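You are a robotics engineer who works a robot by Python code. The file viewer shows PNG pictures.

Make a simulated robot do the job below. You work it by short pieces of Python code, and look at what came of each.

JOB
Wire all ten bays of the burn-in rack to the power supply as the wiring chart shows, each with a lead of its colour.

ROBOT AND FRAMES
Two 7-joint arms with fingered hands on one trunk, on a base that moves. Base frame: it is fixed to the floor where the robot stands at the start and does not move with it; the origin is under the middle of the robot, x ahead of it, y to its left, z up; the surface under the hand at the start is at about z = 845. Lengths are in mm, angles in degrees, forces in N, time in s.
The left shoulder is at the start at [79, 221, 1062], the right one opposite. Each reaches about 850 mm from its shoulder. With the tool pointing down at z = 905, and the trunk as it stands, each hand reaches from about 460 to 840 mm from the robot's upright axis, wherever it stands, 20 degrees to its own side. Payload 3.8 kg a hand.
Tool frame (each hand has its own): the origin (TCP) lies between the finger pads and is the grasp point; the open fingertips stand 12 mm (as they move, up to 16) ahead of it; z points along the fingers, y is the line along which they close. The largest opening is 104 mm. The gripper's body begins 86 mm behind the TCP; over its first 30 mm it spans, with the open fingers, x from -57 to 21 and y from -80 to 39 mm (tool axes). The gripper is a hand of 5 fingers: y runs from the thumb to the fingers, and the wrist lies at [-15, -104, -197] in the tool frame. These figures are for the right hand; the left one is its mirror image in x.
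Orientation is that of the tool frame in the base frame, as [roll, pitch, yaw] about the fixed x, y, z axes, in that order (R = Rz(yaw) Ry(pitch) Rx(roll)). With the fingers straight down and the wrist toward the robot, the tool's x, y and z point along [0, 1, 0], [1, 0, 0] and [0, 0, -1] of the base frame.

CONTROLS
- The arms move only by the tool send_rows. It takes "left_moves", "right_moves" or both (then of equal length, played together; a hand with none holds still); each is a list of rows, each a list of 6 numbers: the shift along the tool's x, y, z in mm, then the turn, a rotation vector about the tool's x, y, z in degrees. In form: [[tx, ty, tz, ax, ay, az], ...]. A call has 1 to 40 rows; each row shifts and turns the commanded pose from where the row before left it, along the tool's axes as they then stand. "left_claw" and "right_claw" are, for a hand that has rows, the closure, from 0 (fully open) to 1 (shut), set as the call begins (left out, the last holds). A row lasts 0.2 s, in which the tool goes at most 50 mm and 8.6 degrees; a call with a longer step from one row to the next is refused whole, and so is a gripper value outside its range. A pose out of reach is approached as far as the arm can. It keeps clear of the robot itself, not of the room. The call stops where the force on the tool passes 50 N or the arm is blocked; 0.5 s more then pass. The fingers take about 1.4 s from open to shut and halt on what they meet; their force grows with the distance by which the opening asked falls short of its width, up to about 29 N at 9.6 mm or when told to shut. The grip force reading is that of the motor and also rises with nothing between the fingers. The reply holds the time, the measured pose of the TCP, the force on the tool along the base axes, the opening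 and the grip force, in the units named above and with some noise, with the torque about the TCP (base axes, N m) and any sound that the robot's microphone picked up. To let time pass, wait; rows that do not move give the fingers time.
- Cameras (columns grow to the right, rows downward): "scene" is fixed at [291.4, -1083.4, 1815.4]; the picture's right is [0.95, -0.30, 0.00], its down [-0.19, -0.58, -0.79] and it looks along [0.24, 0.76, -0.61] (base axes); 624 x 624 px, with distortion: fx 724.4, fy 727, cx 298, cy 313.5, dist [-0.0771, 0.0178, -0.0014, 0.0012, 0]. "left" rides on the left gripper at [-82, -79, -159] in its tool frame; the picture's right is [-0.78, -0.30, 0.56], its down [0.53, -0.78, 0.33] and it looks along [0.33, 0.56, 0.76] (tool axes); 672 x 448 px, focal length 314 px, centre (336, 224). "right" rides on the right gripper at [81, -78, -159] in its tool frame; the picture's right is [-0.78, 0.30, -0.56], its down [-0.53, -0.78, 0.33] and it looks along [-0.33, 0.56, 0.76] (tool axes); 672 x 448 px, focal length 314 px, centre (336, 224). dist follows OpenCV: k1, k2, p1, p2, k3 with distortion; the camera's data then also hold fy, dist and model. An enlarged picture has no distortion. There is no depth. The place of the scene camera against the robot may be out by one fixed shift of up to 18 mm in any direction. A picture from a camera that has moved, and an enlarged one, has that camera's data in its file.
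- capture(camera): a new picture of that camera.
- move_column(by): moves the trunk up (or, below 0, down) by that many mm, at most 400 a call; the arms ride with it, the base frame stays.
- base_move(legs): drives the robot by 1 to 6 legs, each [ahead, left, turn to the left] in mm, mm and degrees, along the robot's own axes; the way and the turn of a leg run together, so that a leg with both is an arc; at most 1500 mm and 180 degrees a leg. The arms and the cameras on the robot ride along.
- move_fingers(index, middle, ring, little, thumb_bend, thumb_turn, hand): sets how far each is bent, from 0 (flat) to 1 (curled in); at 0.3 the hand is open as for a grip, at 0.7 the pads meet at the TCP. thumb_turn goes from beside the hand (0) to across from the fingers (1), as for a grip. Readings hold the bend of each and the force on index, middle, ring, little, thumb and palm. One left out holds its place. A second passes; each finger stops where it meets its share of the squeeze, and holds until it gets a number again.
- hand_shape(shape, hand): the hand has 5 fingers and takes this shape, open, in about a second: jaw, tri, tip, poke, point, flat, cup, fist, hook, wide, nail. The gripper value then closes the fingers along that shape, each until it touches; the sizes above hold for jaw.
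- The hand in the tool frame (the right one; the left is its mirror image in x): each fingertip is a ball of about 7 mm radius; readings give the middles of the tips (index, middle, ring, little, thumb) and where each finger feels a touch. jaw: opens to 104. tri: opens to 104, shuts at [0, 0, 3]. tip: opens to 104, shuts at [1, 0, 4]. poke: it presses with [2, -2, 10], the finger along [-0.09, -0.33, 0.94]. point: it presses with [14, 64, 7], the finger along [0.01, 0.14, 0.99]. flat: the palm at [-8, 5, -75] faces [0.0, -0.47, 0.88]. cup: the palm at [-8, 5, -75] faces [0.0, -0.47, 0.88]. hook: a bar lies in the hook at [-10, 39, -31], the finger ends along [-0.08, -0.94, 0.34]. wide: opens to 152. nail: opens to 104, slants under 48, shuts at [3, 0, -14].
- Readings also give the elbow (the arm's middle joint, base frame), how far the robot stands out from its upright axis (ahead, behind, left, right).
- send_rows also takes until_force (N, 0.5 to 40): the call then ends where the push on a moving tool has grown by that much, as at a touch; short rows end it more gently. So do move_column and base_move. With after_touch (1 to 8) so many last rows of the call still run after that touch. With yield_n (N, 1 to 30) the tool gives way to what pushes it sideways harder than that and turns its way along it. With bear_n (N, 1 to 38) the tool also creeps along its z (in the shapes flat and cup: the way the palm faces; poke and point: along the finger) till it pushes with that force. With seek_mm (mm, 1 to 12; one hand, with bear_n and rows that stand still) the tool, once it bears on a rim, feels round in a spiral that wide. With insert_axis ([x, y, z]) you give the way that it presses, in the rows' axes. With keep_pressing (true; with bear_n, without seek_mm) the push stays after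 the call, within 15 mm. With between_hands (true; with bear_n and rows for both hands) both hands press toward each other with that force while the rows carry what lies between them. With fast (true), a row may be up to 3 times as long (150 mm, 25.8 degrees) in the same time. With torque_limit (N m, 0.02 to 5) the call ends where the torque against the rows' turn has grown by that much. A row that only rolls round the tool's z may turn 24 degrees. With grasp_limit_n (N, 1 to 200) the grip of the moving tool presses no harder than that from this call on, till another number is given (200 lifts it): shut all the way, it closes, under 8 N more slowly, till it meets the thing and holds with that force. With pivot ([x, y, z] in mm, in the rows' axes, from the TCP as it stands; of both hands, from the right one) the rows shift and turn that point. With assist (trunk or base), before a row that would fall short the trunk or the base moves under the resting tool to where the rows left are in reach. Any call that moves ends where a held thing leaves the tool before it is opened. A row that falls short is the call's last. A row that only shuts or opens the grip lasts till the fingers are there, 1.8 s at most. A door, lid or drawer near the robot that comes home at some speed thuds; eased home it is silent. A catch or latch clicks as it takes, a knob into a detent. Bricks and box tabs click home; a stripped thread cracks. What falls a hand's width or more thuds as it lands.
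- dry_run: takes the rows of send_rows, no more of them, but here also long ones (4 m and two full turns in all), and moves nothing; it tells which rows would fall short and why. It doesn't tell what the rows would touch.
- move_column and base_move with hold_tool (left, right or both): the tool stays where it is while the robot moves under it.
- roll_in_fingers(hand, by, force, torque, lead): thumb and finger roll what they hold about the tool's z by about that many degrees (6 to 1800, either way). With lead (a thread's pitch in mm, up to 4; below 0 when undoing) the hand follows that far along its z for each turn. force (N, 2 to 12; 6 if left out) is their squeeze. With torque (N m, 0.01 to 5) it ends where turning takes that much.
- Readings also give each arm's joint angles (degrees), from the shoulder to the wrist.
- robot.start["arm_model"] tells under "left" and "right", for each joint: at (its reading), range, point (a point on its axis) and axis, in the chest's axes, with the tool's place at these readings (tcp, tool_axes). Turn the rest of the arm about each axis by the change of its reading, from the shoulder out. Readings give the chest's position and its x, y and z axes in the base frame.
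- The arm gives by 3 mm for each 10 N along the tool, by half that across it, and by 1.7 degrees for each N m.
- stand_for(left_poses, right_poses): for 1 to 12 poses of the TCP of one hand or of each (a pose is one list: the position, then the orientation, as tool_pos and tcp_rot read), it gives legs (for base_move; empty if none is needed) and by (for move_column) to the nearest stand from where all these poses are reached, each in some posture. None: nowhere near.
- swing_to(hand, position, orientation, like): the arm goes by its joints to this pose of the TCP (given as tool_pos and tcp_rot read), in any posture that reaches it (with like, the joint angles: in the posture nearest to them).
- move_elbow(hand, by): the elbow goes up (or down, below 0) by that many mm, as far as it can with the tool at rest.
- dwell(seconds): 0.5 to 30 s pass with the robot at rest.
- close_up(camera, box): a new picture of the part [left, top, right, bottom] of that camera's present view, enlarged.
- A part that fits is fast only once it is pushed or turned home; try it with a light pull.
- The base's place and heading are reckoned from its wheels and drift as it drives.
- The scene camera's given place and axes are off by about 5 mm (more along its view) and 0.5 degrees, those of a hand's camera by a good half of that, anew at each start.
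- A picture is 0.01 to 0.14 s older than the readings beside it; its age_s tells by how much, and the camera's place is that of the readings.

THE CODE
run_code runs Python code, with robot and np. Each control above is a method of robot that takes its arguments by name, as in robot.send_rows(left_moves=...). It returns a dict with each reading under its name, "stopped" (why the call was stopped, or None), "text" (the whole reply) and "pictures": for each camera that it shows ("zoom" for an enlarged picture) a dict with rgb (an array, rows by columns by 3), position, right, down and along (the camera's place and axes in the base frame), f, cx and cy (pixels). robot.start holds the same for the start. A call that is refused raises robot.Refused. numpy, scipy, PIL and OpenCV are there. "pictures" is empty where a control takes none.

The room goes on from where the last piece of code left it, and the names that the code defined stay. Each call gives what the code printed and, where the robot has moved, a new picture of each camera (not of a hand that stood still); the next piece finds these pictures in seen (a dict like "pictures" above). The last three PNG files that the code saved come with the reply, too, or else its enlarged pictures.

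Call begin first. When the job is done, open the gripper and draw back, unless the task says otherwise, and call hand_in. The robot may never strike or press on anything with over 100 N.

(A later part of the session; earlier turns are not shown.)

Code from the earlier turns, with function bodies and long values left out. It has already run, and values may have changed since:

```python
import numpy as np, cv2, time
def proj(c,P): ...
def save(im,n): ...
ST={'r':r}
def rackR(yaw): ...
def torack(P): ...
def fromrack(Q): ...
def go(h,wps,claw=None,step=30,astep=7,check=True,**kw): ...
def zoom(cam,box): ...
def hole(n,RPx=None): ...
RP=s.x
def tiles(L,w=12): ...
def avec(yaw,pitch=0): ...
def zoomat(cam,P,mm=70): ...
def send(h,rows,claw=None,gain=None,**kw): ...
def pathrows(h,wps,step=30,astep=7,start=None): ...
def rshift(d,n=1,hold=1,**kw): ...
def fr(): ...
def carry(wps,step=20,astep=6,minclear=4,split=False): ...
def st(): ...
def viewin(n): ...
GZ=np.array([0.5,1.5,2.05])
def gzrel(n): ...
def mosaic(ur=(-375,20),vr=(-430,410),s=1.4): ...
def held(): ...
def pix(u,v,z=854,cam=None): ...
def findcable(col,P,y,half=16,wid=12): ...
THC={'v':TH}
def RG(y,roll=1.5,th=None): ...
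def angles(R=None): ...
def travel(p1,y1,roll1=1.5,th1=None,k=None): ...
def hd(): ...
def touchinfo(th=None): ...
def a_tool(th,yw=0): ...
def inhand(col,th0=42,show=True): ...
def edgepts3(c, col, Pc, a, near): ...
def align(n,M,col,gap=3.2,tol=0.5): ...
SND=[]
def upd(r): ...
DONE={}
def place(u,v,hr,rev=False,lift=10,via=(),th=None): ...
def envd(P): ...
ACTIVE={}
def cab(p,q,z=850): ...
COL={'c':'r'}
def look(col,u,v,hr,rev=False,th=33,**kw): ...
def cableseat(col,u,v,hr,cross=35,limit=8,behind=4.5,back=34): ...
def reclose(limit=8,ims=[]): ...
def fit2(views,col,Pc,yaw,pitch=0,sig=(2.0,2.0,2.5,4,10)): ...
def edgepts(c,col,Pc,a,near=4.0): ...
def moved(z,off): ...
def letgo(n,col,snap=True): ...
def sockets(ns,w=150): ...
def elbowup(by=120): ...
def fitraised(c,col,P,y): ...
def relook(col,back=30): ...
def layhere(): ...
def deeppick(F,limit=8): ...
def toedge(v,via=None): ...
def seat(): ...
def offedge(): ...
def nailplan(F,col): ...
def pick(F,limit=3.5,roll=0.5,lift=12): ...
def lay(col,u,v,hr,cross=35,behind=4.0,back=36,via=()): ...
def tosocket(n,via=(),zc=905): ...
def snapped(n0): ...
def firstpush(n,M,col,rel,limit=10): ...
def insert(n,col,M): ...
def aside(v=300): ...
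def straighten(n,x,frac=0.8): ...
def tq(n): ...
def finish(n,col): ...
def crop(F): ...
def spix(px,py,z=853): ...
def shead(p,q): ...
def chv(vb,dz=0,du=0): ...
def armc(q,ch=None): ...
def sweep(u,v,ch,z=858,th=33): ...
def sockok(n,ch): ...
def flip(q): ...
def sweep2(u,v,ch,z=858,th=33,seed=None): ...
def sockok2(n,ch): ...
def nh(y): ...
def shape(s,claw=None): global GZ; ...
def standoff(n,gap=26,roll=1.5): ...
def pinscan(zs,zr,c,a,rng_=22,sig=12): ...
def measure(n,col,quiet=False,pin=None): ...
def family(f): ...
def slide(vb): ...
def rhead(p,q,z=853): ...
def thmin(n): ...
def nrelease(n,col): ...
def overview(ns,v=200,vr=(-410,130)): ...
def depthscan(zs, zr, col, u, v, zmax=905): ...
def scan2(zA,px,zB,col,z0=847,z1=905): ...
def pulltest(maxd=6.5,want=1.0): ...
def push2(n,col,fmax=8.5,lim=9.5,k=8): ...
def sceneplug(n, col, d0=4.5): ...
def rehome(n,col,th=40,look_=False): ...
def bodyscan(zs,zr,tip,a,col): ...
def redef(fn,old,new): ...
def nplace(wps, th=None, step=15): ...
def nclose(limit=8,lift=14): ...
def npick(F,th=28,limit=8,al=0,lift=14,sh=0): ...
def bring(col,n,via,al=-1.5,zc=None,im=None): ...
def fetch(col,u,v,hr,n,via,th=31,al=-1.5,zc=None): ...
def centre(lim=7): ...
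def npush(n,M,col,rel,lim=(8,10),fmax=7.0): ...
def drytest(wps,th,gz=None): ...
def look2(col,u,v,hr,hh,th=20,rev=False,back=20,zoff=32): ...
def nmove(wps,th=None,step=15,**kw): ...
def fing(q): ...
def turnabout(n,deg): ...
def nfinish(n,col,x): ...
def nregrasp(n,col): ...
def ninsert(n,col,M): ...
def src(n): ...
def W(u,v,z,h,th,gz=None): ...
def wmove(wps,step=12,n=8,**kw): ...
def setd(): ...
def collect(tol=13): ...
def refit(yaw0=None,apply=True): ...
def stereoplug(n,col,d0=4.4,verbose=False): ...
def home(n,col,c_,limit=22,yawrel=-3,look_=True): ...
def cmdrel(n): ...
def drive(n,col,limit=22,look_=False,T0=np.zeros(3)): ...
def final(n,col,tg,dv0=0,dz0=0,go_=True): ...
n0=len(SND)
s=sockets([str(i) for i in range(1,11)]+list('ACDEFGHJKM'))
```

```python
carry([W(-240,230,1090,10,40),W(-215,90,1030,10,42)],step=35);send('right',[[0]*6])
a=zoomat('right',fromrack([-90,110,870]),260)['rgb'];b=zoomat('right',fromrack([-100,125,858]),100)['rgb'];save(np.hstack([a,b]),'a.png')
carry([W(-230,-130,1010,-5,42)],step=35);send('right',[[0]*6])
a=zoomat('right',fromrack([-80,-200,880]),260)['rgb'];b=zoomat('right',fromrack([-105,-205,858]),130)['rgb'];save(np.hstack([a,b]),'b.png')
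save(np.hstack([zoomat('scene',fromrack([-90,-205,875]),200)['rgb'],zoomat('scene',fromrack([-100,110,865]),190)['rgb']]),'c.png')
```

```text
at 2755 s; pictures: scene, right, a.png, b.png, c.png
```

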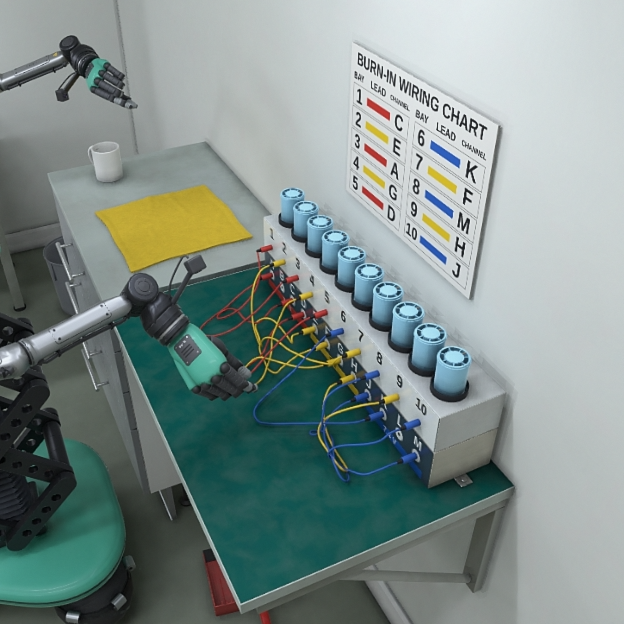

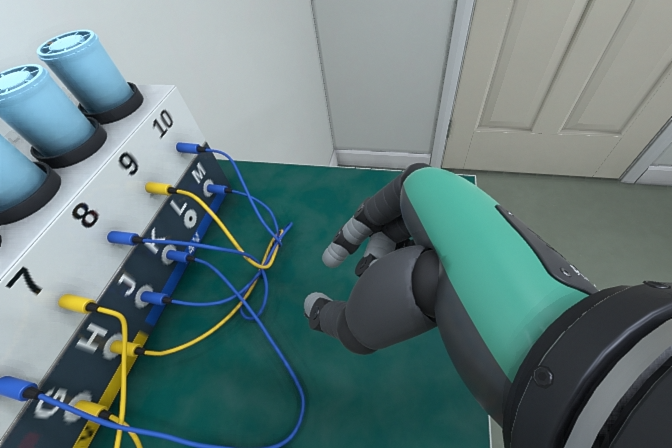

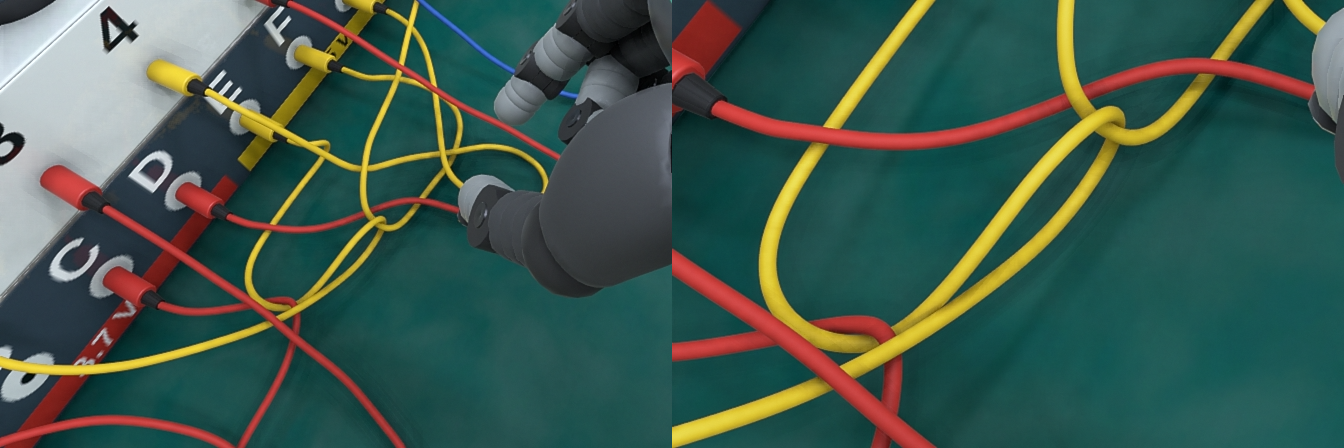

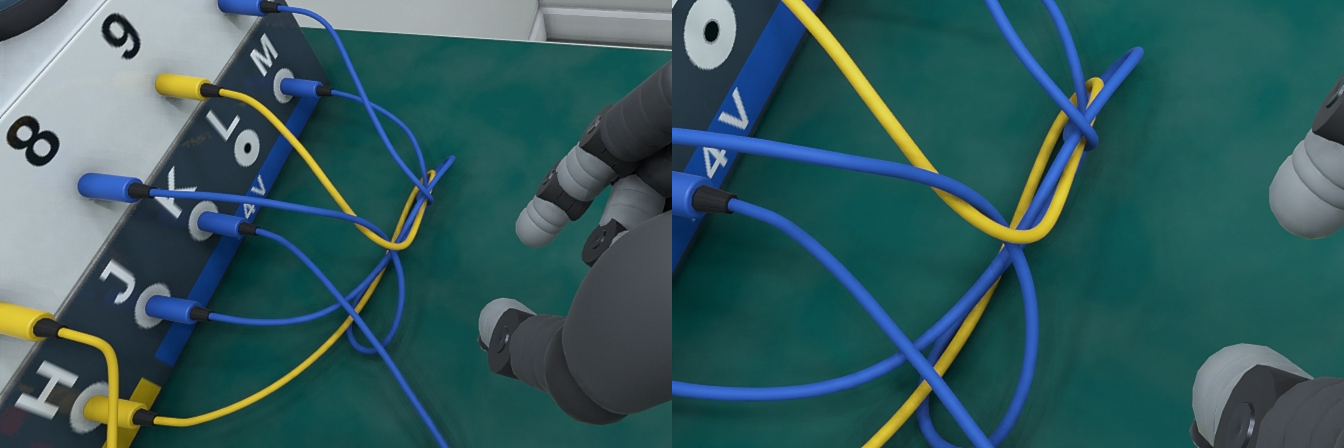

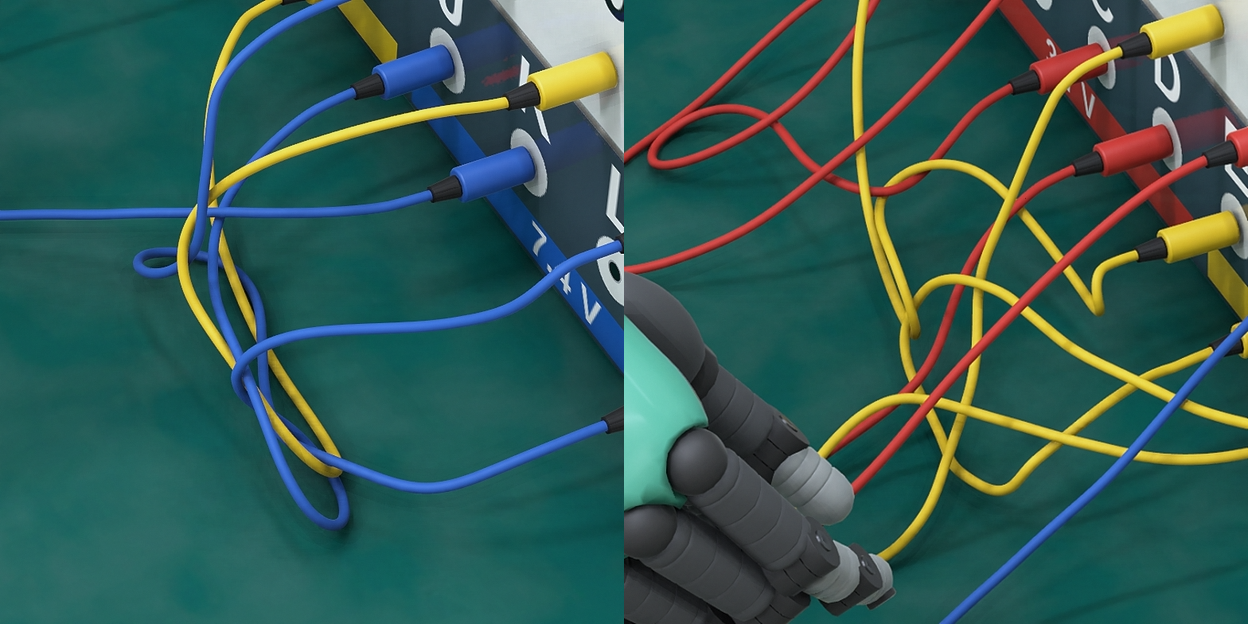

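```python
T=[]
def graze(v,names):
    carry([W(-42,v,1045,-2,28)],step=35);send('right',[[0]*6])
    for k in names:
        z=zoomat('right',hole(k)-avec(RP[2])*6,45);uv=proj(z,hole(k)-avec(RP[2])*6);sc=z['f']/((hole(k)-z['position'])@z['along'])
        im=cv2.getRectSubPix(np.ascontiguousarray(z['rgb']),(int(44*sc),int(26*sc)),(float(uv[0]),float(uv[1])));im=cv2.resize(im,(264,156),interpolation=cv2.INTER_CUBIC);cv2.putText(im,k,(4,150),0,0.7,(255,0,255),2);T.append(im)
carry([W(-150,-130,1060,-2,35)],step=35)
for v,nm in [(-200,['8','9','10','J','K','M']),(-90,['6','7','G','H']),(30,['4','5','E','F']),(130,['3','C','D']),(240,['1','2','A'])]:
    try: graze(v,nm)
    except Exception as e: print(v,e)
save(tiles(T,5),'a.png')
```

```text
at 2765 s; pictures: scene, right, a.png
```

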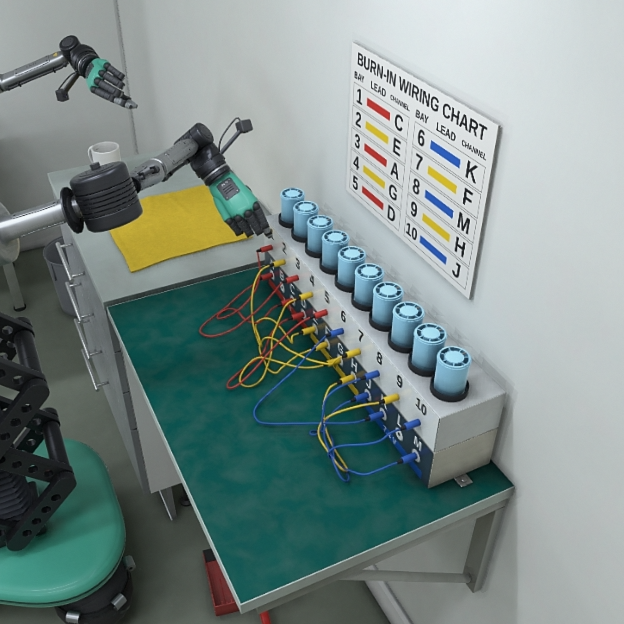

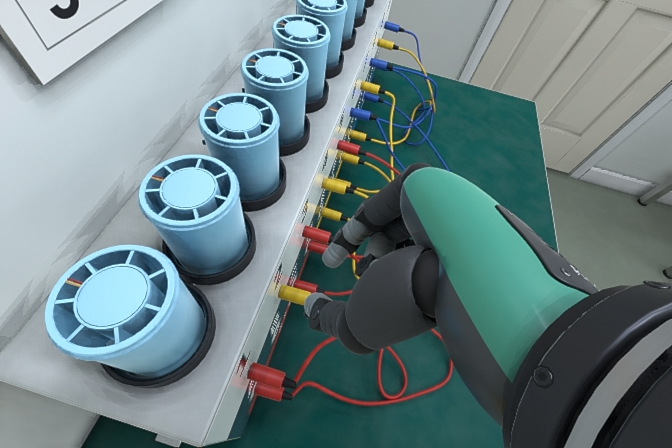

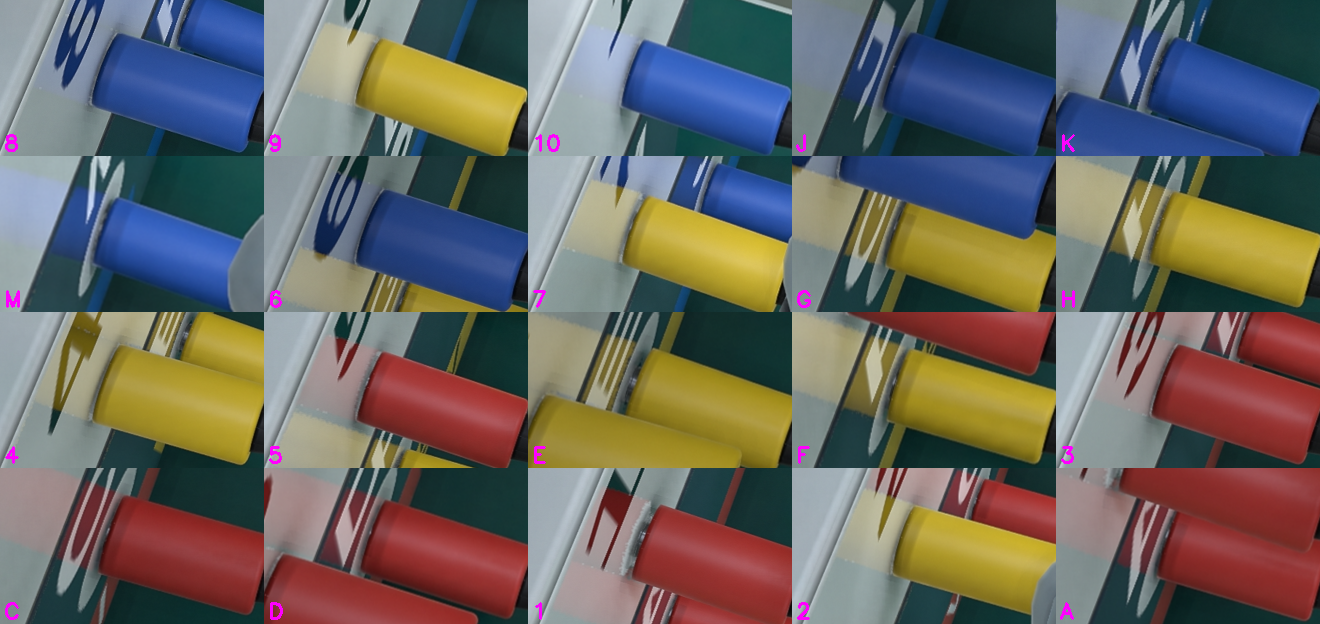

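```python
print([s for s in SND][:8],len(SND))
T=[]
def graze1(k,dv,u=-36,z=1040):
    v=torack(hole(k))[1]+dv;carry([W(u,v,z,-2,28)],step=35);send('right',[[0]*6]*2)
    P=hole(k)-avec(RP[2])*3;zz=zoomat('right',P,30);uv=proj(zz,P);sc=zz['f']/((P-zz['position'])@zz['along'])
    im=cv2.getRectSubPix(np.ascontiguousarray(zz['rgb']),(int(26*sc),int(20*sc)),(float(uv[0]),float(uv[1])));im=cv2.resize(im,(390,300),interpolation=cv2.INTER_CUBIC);cv2.putText(im,k,(4,290),0,0.9,(255,0,255),2);T.append(im)
for k in ['1','2','3']: graze1(k,20)
for k in ['C','E','F']: graze1(k,35)
save(tiles(T,3),'a.png')
```

```text
[(402.9, ['heard: snap']), (493.8, ['heard: snap']), (551.8, ['heard: thud']), (633.9, ['heard: snap']), (781.6, ['heard: snap']), (880.8, ['heard: snap']), (1041.5, ['heard: snap']), (1112.3, ['heard: snap'])] 20
at 2775 s; pictures: scene, right, a.png
```

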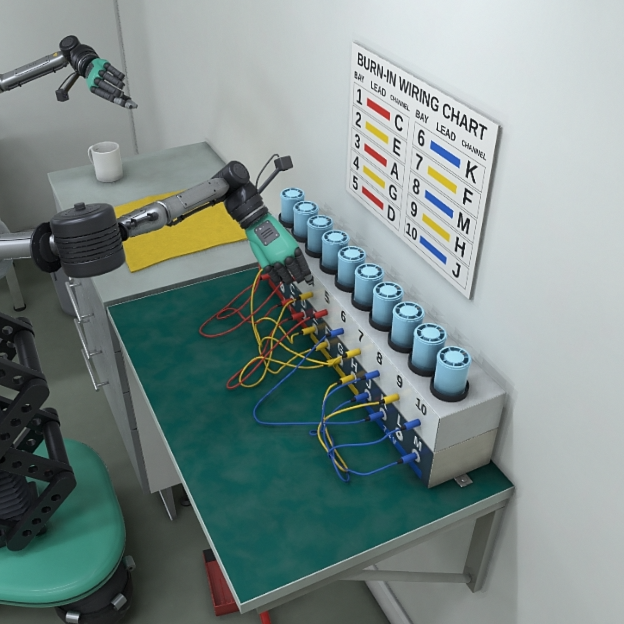

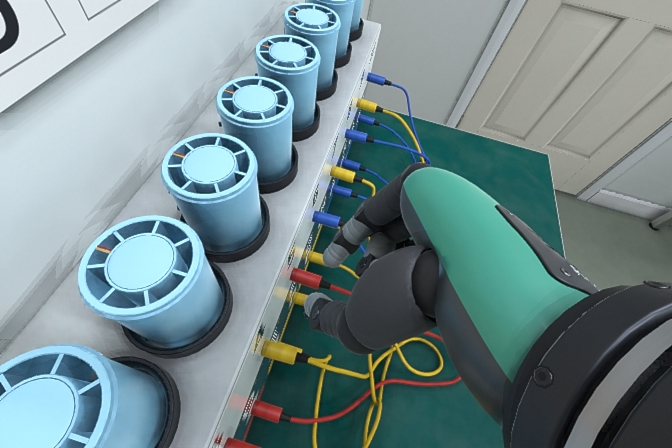

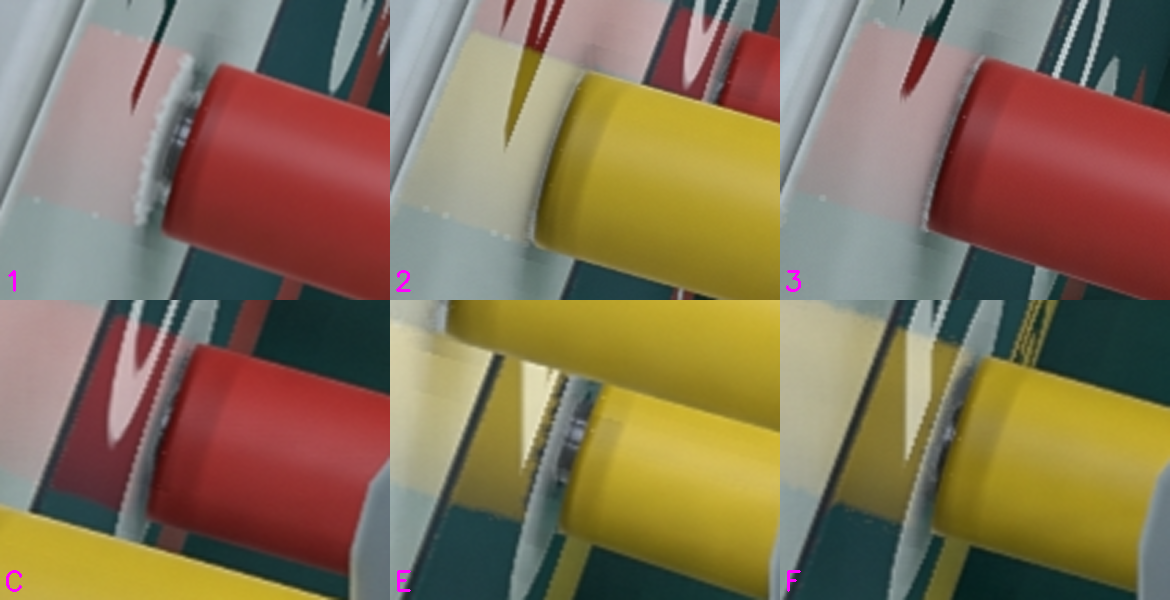

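```python
print([(round(t),s[0][7:]) for t,s in SND])
n='1';ACTIVE['n']=n;COL['c']='r';THC['v']=40;Rg=RG(RP[2]-3,1.5,40);H=hole(n);Rr=rackR(RP[2])
carry([W(-60,280,1040,-2,34),(H+Rr@np.array([-30,0,25])-Rg@GZ,Rg)],step=30,minclear=0);send('right',[[0]*6],claw=0.82)
tg=np.array([-21.5,-0.8,0.5]);c=cmdrel(n);rshift(tg-c+[0,0,10],n=2,hold=0);rshift([0,0,-10],n=2,hold=2,until_force=3);print(gzrel(n),cmdrel(n),fr())
m=centre();print(m,cmdrel(n),fr());save(viewin(n),'a.png')
```

```text
[(403, 'snap'), (494, 'snap'), (552, 'thud'), (634, 'snap'), (782, 'snap'), (881, 'snap'), (1042, 'snap'), (1112, 'snap'), (1290, 'snap'), (1393, 'snap'), (1711, 'snap'), (1807, 'snap'), (1887, 'snap'), (2014, 'snap'), (2113, 'snap'), (2244, 'snap'), (2360, 'snap'), (2504, 'snap'), (2610, 'snap'), (2736, 'snap')]
[-19.2   -0.48   1.26] [-21.65  -0.76   0.44] [ 0.05 -0.12  0.3 ]
   touch [ 0.9  0.7 23. ]
0.8166666666666667 [-21.65  -0.76   0.44] [ 0.47 -0.14  0.34]
at 2782 s; pictures: scene, right, a.png
```

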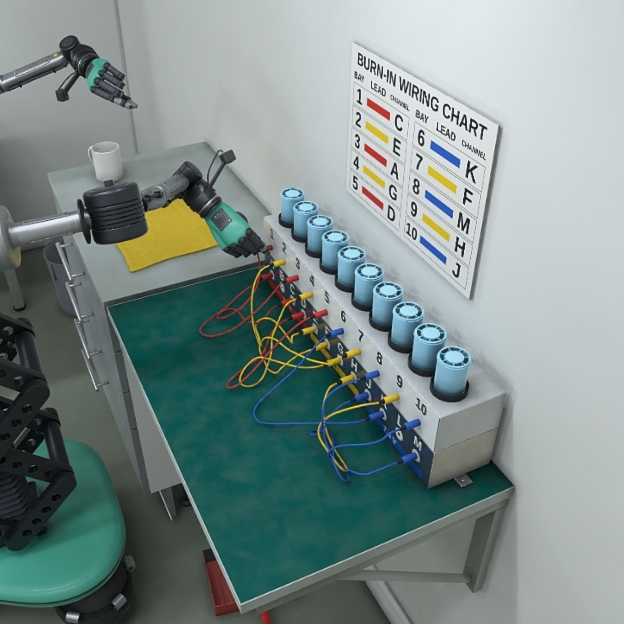

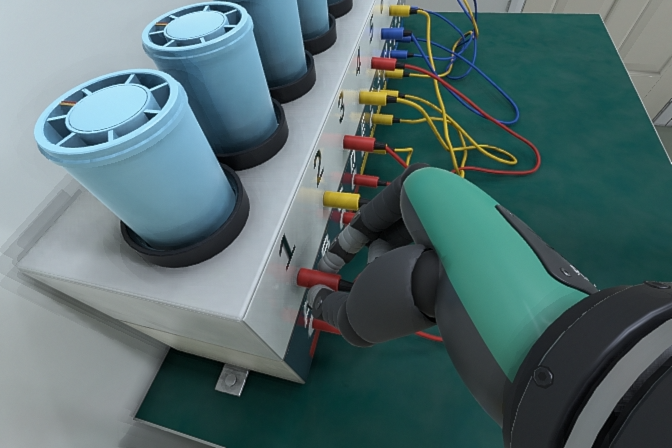

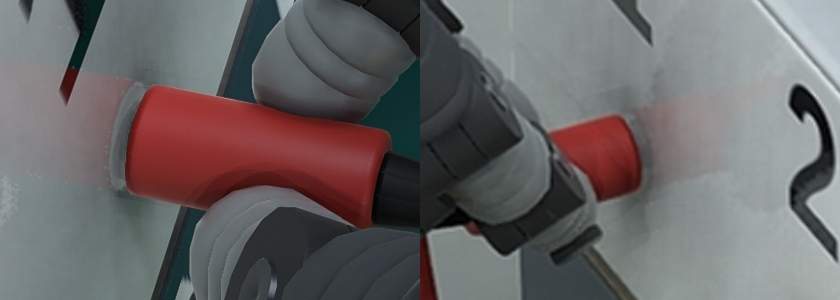

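```python
send('right',[[0]*6]*4,claw=1.0,grasp_limit_n=20);n0=len(SND);a=viewin('1')
for i in range(8):
    f=fr();dv=float(np.clip(0.2*f[1],-0.5,0.5)) if abs(f[1])>0.9 else 0
    r=rshift([2.0 if f[0]>-7 else 1.0,dv,-0.1],hold=2);tp=r['right_fingertips'];ti=touchinfo()
    print(np.round(fr(),1),round(tp[0][0]-tp[4][0],1),ti,np.round(cmdrel('1'),1))
    if r['stopped'] or fr()[0]<-11 or not held() or ti is None or abs(ti[:2].mean())>2.6:break
print('snap',snapped(n0));save(np.vstack([a,viewin('1')]),'a.png')
```

```text
[-2.  -0.8  1. ] 1.6 [ 0.3  0.8 20.3] [-20.   -0.9   0.5]
[-6.3 -0.9  1.2] 1.6 [ 0.1  1.3 20.3] [-18.3  -0.9   0.4]
[-8.2 -0.5  1.3] 2.0 [ 1.   1.8 20.4] [-16.8  -0.8   0.4]
[-9.5 -1.2  1.9] 2.0 [ 1.   1.3 20.4] [-16.2  -0.7   0.4]
[-11.5  -0.4   2.1] 2.0 [ 0.5  1.  20.4] [-15.8  -0.8   0.4]
snap False
at 2787 s; pictures: scene, a.png
```

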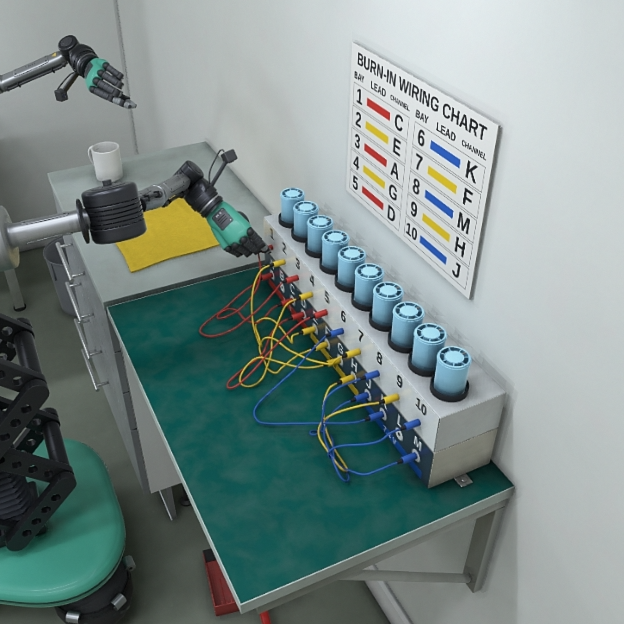

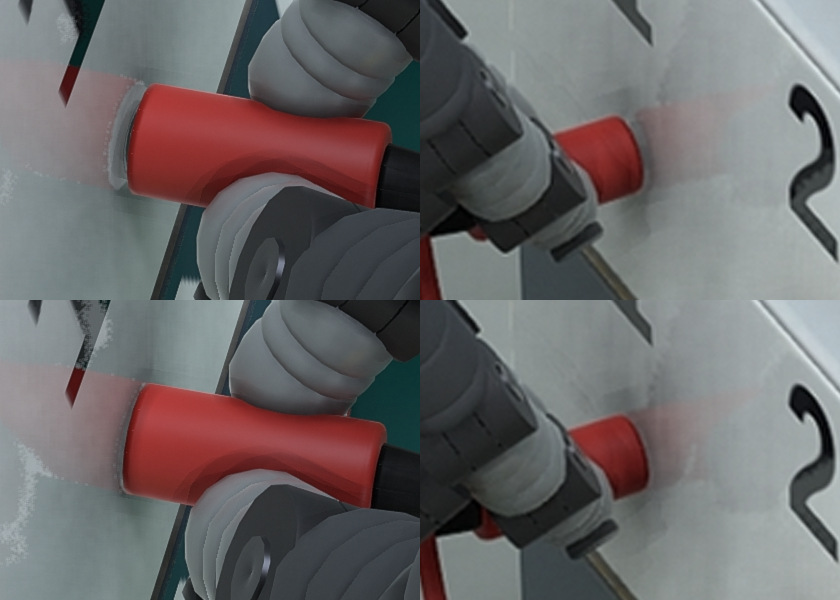

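```python
rshift([0.45*fr()[0],0,0],n=2,hold=2);print(fr());send('right',[[0]*6]*2,claw=0.82,grasp_limit_n=4);rshift([-8,0,22],n=2,hold=0);rshift([-20,0,45],n=2,hold=1);ACTIVE.pop('n',None);print(fr())
T=[];graze1('1',20);graze1('A',-10)
for k in ['D','4','5','6','G','7','H','J','8','K','9','10','M']:
    try: graze1(k,20 if k.isdigit() else {'D':35,'G':35,'H':20,'J':30,'K':30,'M':60}[k])
    except Exception as e: print(k,'skip',e)
save(tiles([cv2.resize(t,(286,220),interpolation=cv2.INTER_AREA) for t in T],5),'a.png')
```

```text
[-4.3  -0.54  1.9 ]
[ 0.24 -0.53 -0.1 ]
at 2814 s; pictures: scene, right, a.png
```

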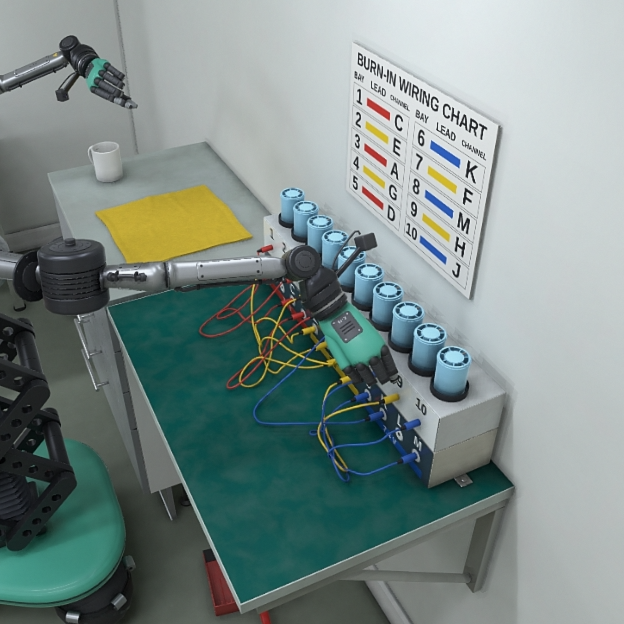

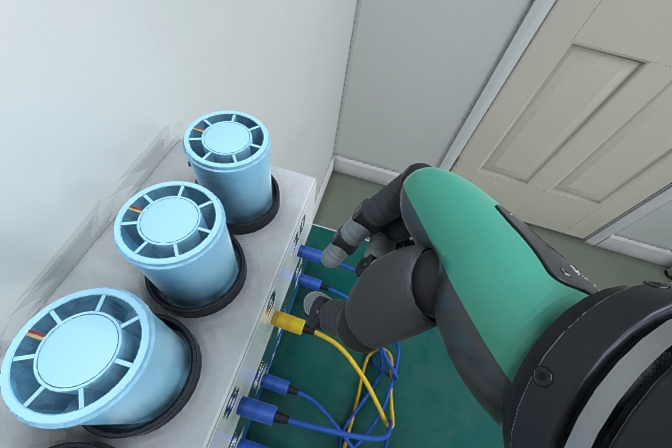

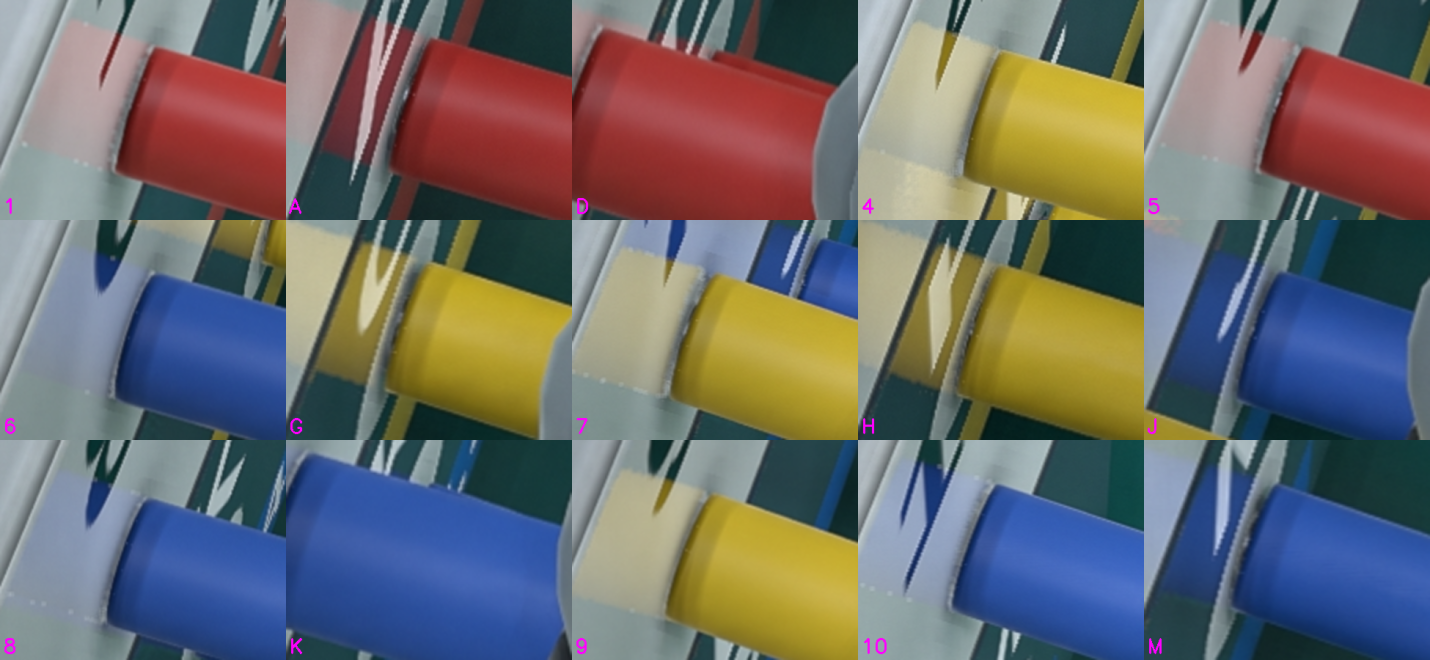

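```python
carry([W(-150,-200,1060,-2,32),W(-170,95,1040,-2,32),W(-150,92,945,-3,32)],step=35);send('right',[[0]*6],claw=0.76)
save(zoomat('right',fromrack([-60,80,900]),220)['rgb'],'a.png');save(zoomat('scene',fromrack([-80,80,900]),220)['rgb'],'b.png')
```

```text
at 2818 s; pictures: scene, right, a.png, b.png
```

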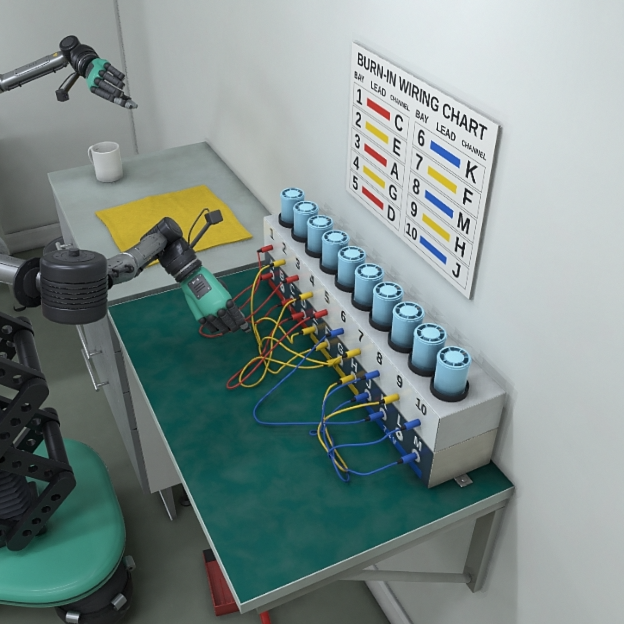

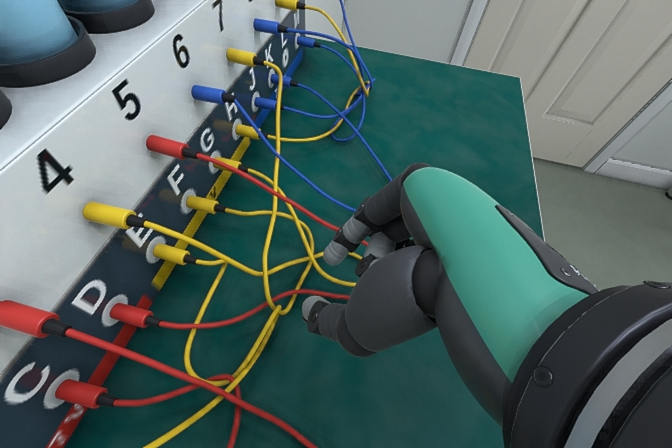

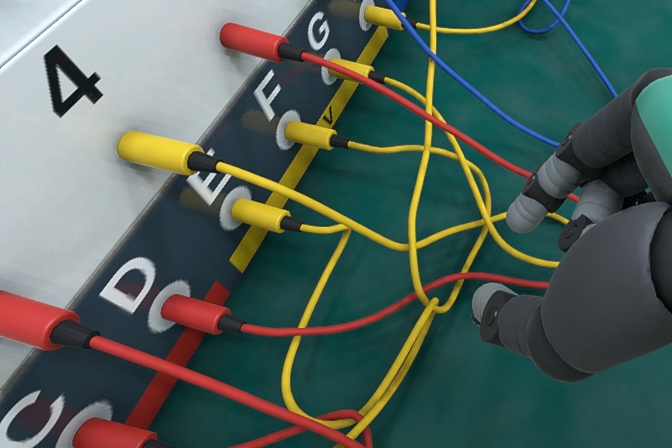

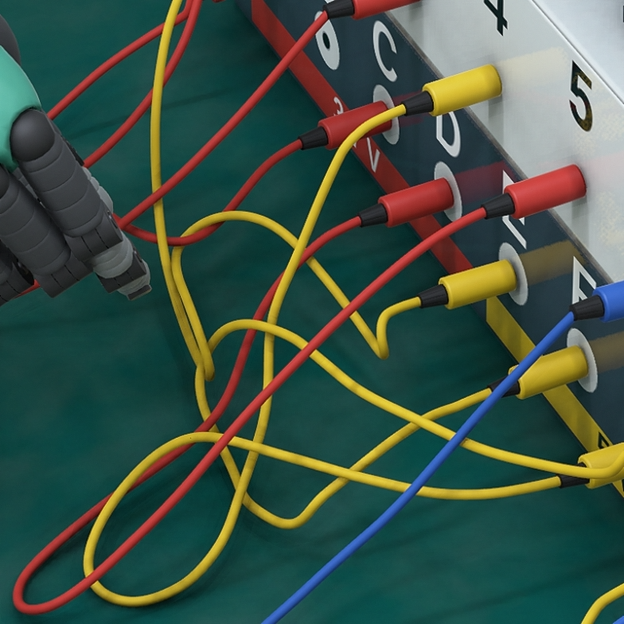

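```python
ACTIVE['n']='E'
for q in [(-100,88,925),(-70,87,918),(-48,86,912),(-30,84,906)]:
    r=send('right',pathrows('right',[W(*q,-3,32)],8,4),until_force=2.5);send('right',[[0]*6]*2);print(q,fr(),ST['r']['right_finger forces'],r['stopped'])
    if r['stopped'] or np.linalg.norm(fr())>1.8:break
save(zoomat('right',fromrack([-35,81,900]),150)['rgb'],'a.png');save(zoomat('scene',fromrack([-70,80,905]),200)['rgb'],'b.png')
```

```text
(-100, 88, 925) [-0.08  0.21  0.31] [0.1, 0.0, 0.1, 0.0, 0.1, 0.0] None
(-70, 87, 918) [-0.06 -0.2  -0.18] [0.1, 0.0, 0.0, 0.1, 0.1, 0.0] None
(-48, 86, 912) [-0.06  0.15 -0.42] [0.0, 0.0, 0.1, 0.0, 0.0, 0.0] None
(-30, 84, 906) [-0.21  0.04 -0.12] [0.0, 0.1, 0.0, 0.0, 0.0, 0.1] None
at 2827 s; pictures: scene, right, a.png, b.png
```

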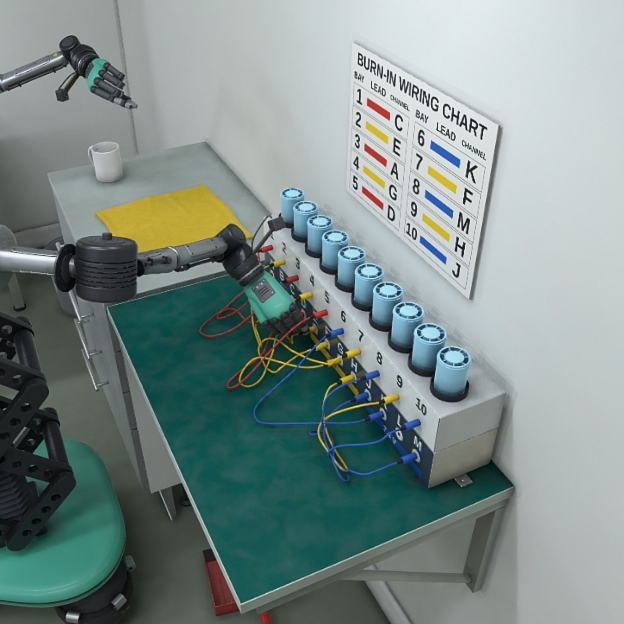

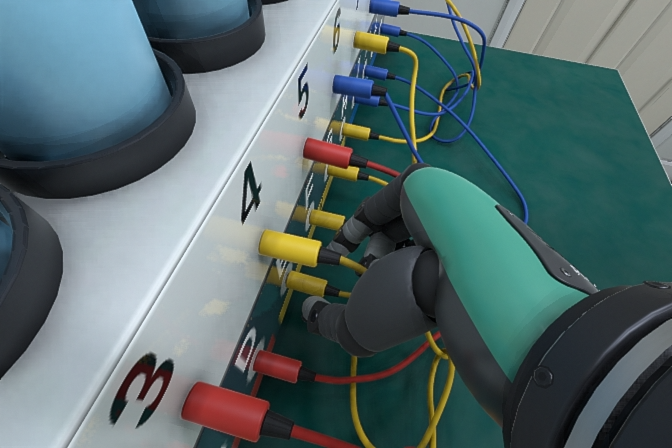

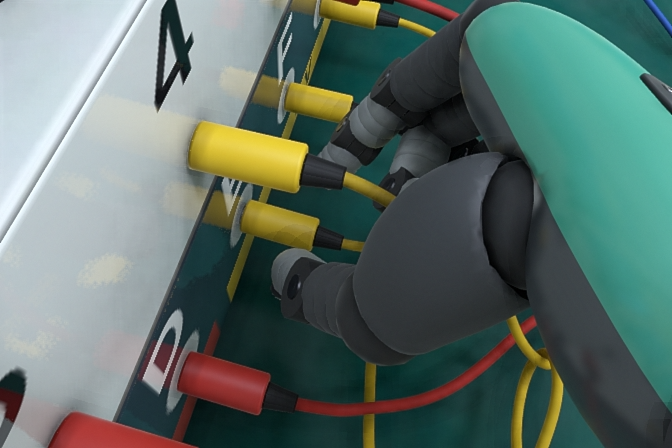

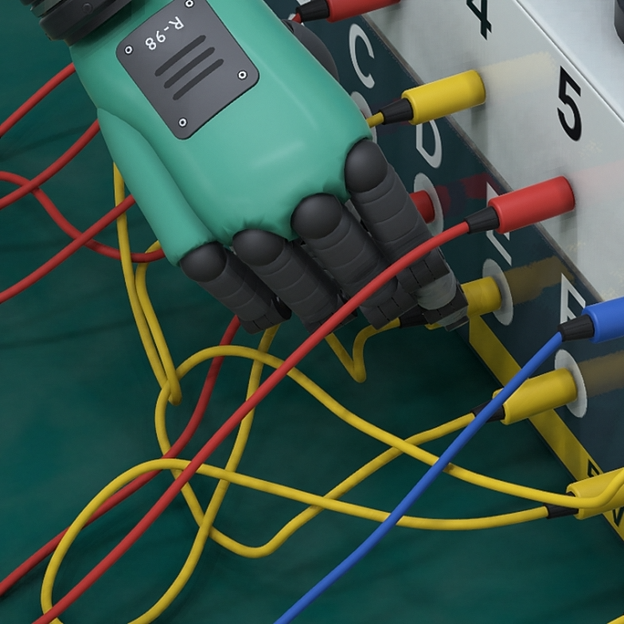

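```python
n='E';COL['c']='y';THC['v']=32;tg=np.array([-22.0,-0.3,0.5]);c=cmdrel(n);print(c)
rshift([(tg-c)[0],(tg-c)[1],-5],n=2,hold=1);r=rshift([0,0,(tg-cmdrel(n))[2]],n=4,hold=2,until_force=2.5);print(gzrel(n),cmdrel(n),fr(),ST['r']['right_finger forces'],r['stopped'])
assert not r['stopped'] and np.linalg.norm(fr())<1.8
send('right',[[0]*6]*2,claw=0.82);m=centre();print(m,cmdrel(n),fr());a=viewin(n);save(a,'a.png');assert m is not None and held()
send('right',[[0]*6]*4,claw=1.0,grasp_limit_n=20);n0=len(SND)
for i in range(8):
    f=fr();dv=float(np.clip(0.25*f[1],-0.6,0.6)) if abs(f[1])>0.9 else 0
    r=rshift([2.0 if f[0]>-7 else 1.0,dv,-0.1],hold=2);tp=r['right_fingertips'];ti=touchinfo()
    print(np.round(fr(),1),round(tp[0][0]-tp[4][0],1),ti,np.round(cmdrel(n),1))
    if r['stopped'] or fr()[0]<-10.5 or not held() or ti is None or abs(ti[:2].mean())>2.6:break
print('snap',snapped(n0));save(np.vstack([a,viewin(n)]),'a.png')
```

```text
[-29.88   2.46  18.06]
[-18.5    0.98   0.86] [-22.04  -0.49   0.49] [0.32 0.26 0.63] [0.1, 0.1, 0.0, 0.0, 0.1, 0.0] None
   touch [ 0.9  0.2 22.1]
0.5666666666666667 [-22.04  -0.49   0.49] [-0.41  0.71  0.42]
[-2.6  0.2  0. ] 1.8 [ 0.4  0.1 20.3] [-20.   -0.5   0.6]
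[-6.6  0.2  0.3] 2.9 [ 0.   0.  21.1] [-18.2  -0.7   0.6]
[-8.2 -0.1  0.6] 3.9 [ 1.2 -0.3 19.6] [-16.7  -0.8   0.7]
[-9.2 -1.   0.5] 3.9 [ 0.7  1.1 19.6] [-16.2  -0.9   0.7]
[-10.4  -1.3   0.8] 5.1 [ 0.1  0.2 19.7] [-15.6  -1.3   0.5]
[-11.8  -0.7   1. ] 5.1 [-0.1  0.2 19.7] [-15.1  -1.8   0.4]
snap False
at 2838 s; pictures: scene, right, a.png
```

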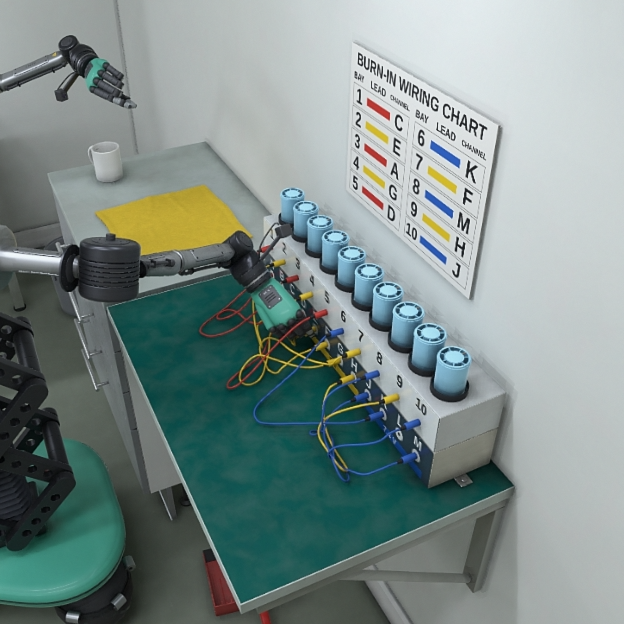

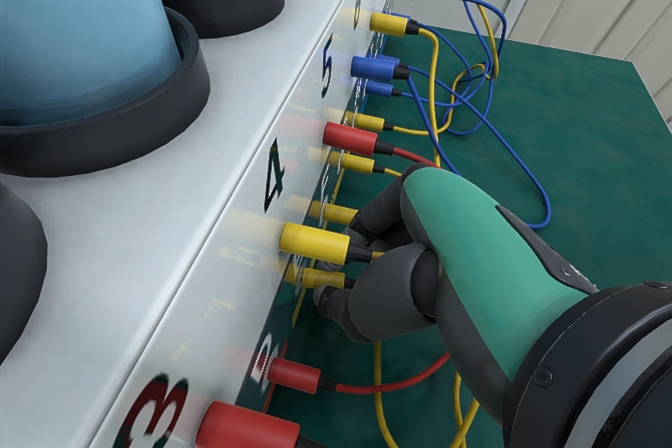

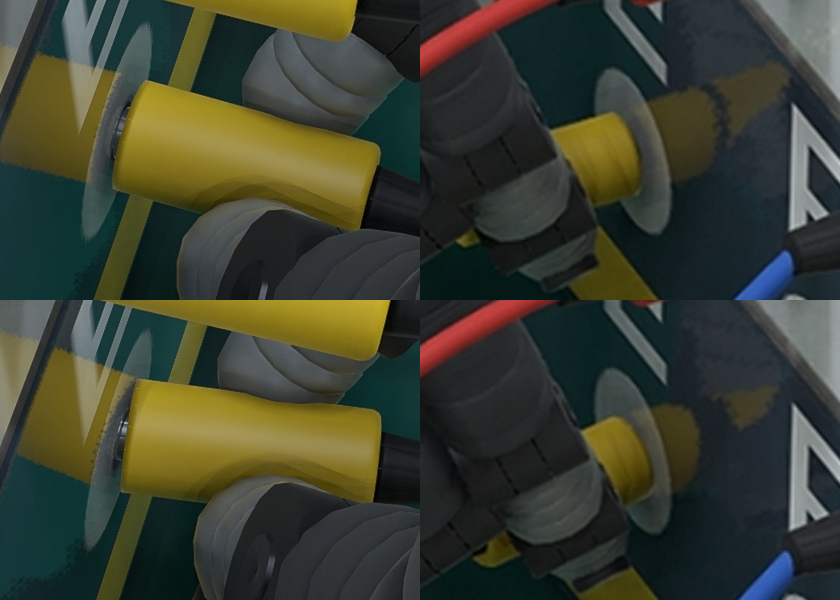

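```python
rshift([-3.5,0.8,0],n=2,hold=1);print(fr());rshift([0.35*fr()[0],0,0],hold=1,grasp_limit_n=4);print(fr());send('right',[[0]*6]*2,claw=0.82);print(fr(),cmdrel('E'))
save(viewin('E'),'a.png')
```

```text
[-5.28 -1.17  1.7 ]
[-3.31 -0.71  1.2 ]
[-1.09 -0.08  0.61] [-20.47  -1.12   0.34]
at 2841 s; pictures: scene, right, a.png
```

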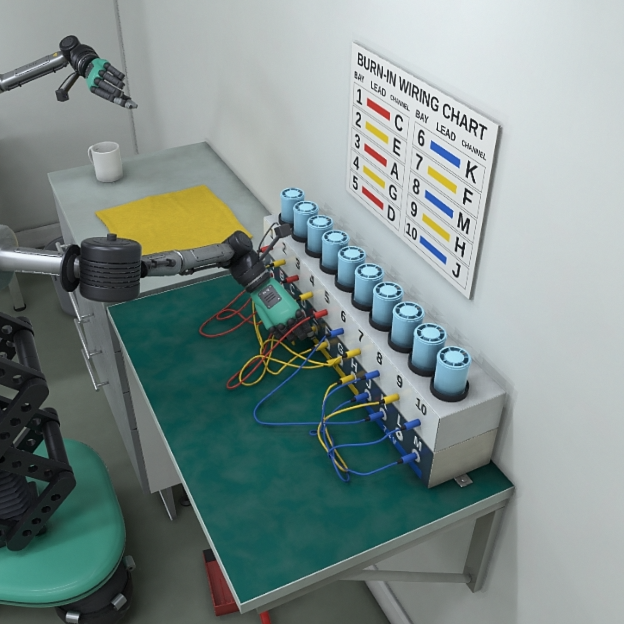

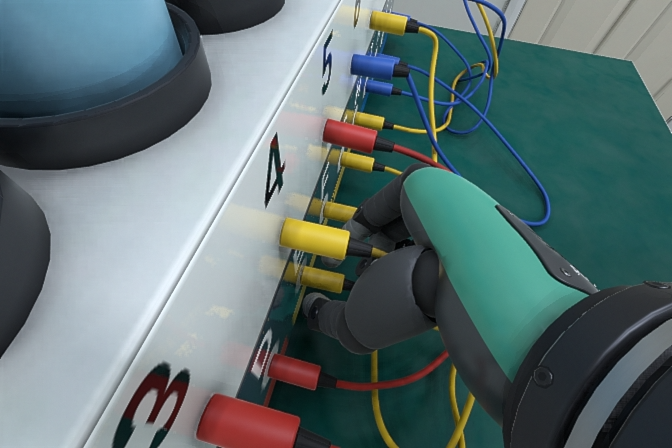

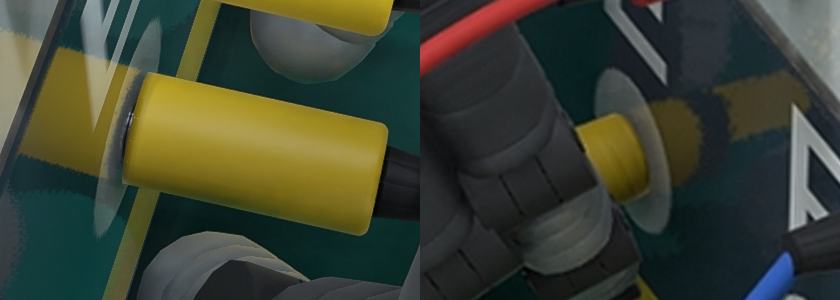

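```python
n='E';THC['v']=36;Rg=RG(RP[2]-6,1.5,36);H=hole(n)
go('right',[(H+Rr@np.array([-22.5,0.2,-0.3])-Rg@GZ,Rg)],step=2,astep=2,check=False);send('right',[[0]*6]*2);print(fr(),gzrel(n))
m=centre();print(m,cmdrel(n),fr());a=viewin(n);assert m is not None and held()
send('right',[[0]*6]*4,claw=1.0,grasp_limit_n=22);n0=len(SND)
for i in range(7):
    f=fr();r=rshift([1.8 if f[0]>-6 else 1.0,0.1,-0.15],hold=2);tp=r['right_fingertips'];ti=touchinfo()
    print(np.round(fr(),1),round(tp[0][0]-tp[4][0],1),ti,np.round(cmdrel(n),1))
    if r['stopped'] or fr()[0]<-9.5 or not held() or ti is None or abs(ti[:2].mean())>2.6:break
b=viewin(n);rshift([0.3*fr()[0],0,0],n=2,hold=1);rshift([0.3*fr()[0],0,0],hold=1,grasp_limit_n=4);send('right',[[0]*6]*2,claw=0.80);print(fr())
save(np.vstack([a,b,viewin(n)]),'a.png')
```

```text
[0.04 0.2  0.42] [-17.03   0.97   0.25]
   touch [-1.1  1.6 21.9]
0.2333333333333334 [-22.     0.29  -0.18] [-1.37 -0.82  0.46]
[-2.9 -1.3  0.6] 1.1 [-0.9 -0.5 19.6] [-20.    0.4  -0.2]
[-5.2 -1.3  0.6] 1.5 [-0.1 -1.2 20.3] [-18.3   0.4  -0.5]
[-8.7 -1.   1.1] 2.7 [-1.7  0.  20.4] [-16.6   0.4  -0.6]
[-9.5 -2.2  1.6] 2.7 [-0.1 -0.4 20.4] [-15.8   0.5  -0.8]
[-0.17 -0.46  0.8 ]
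at 2852 s; pictures: scene, right, a.png
```

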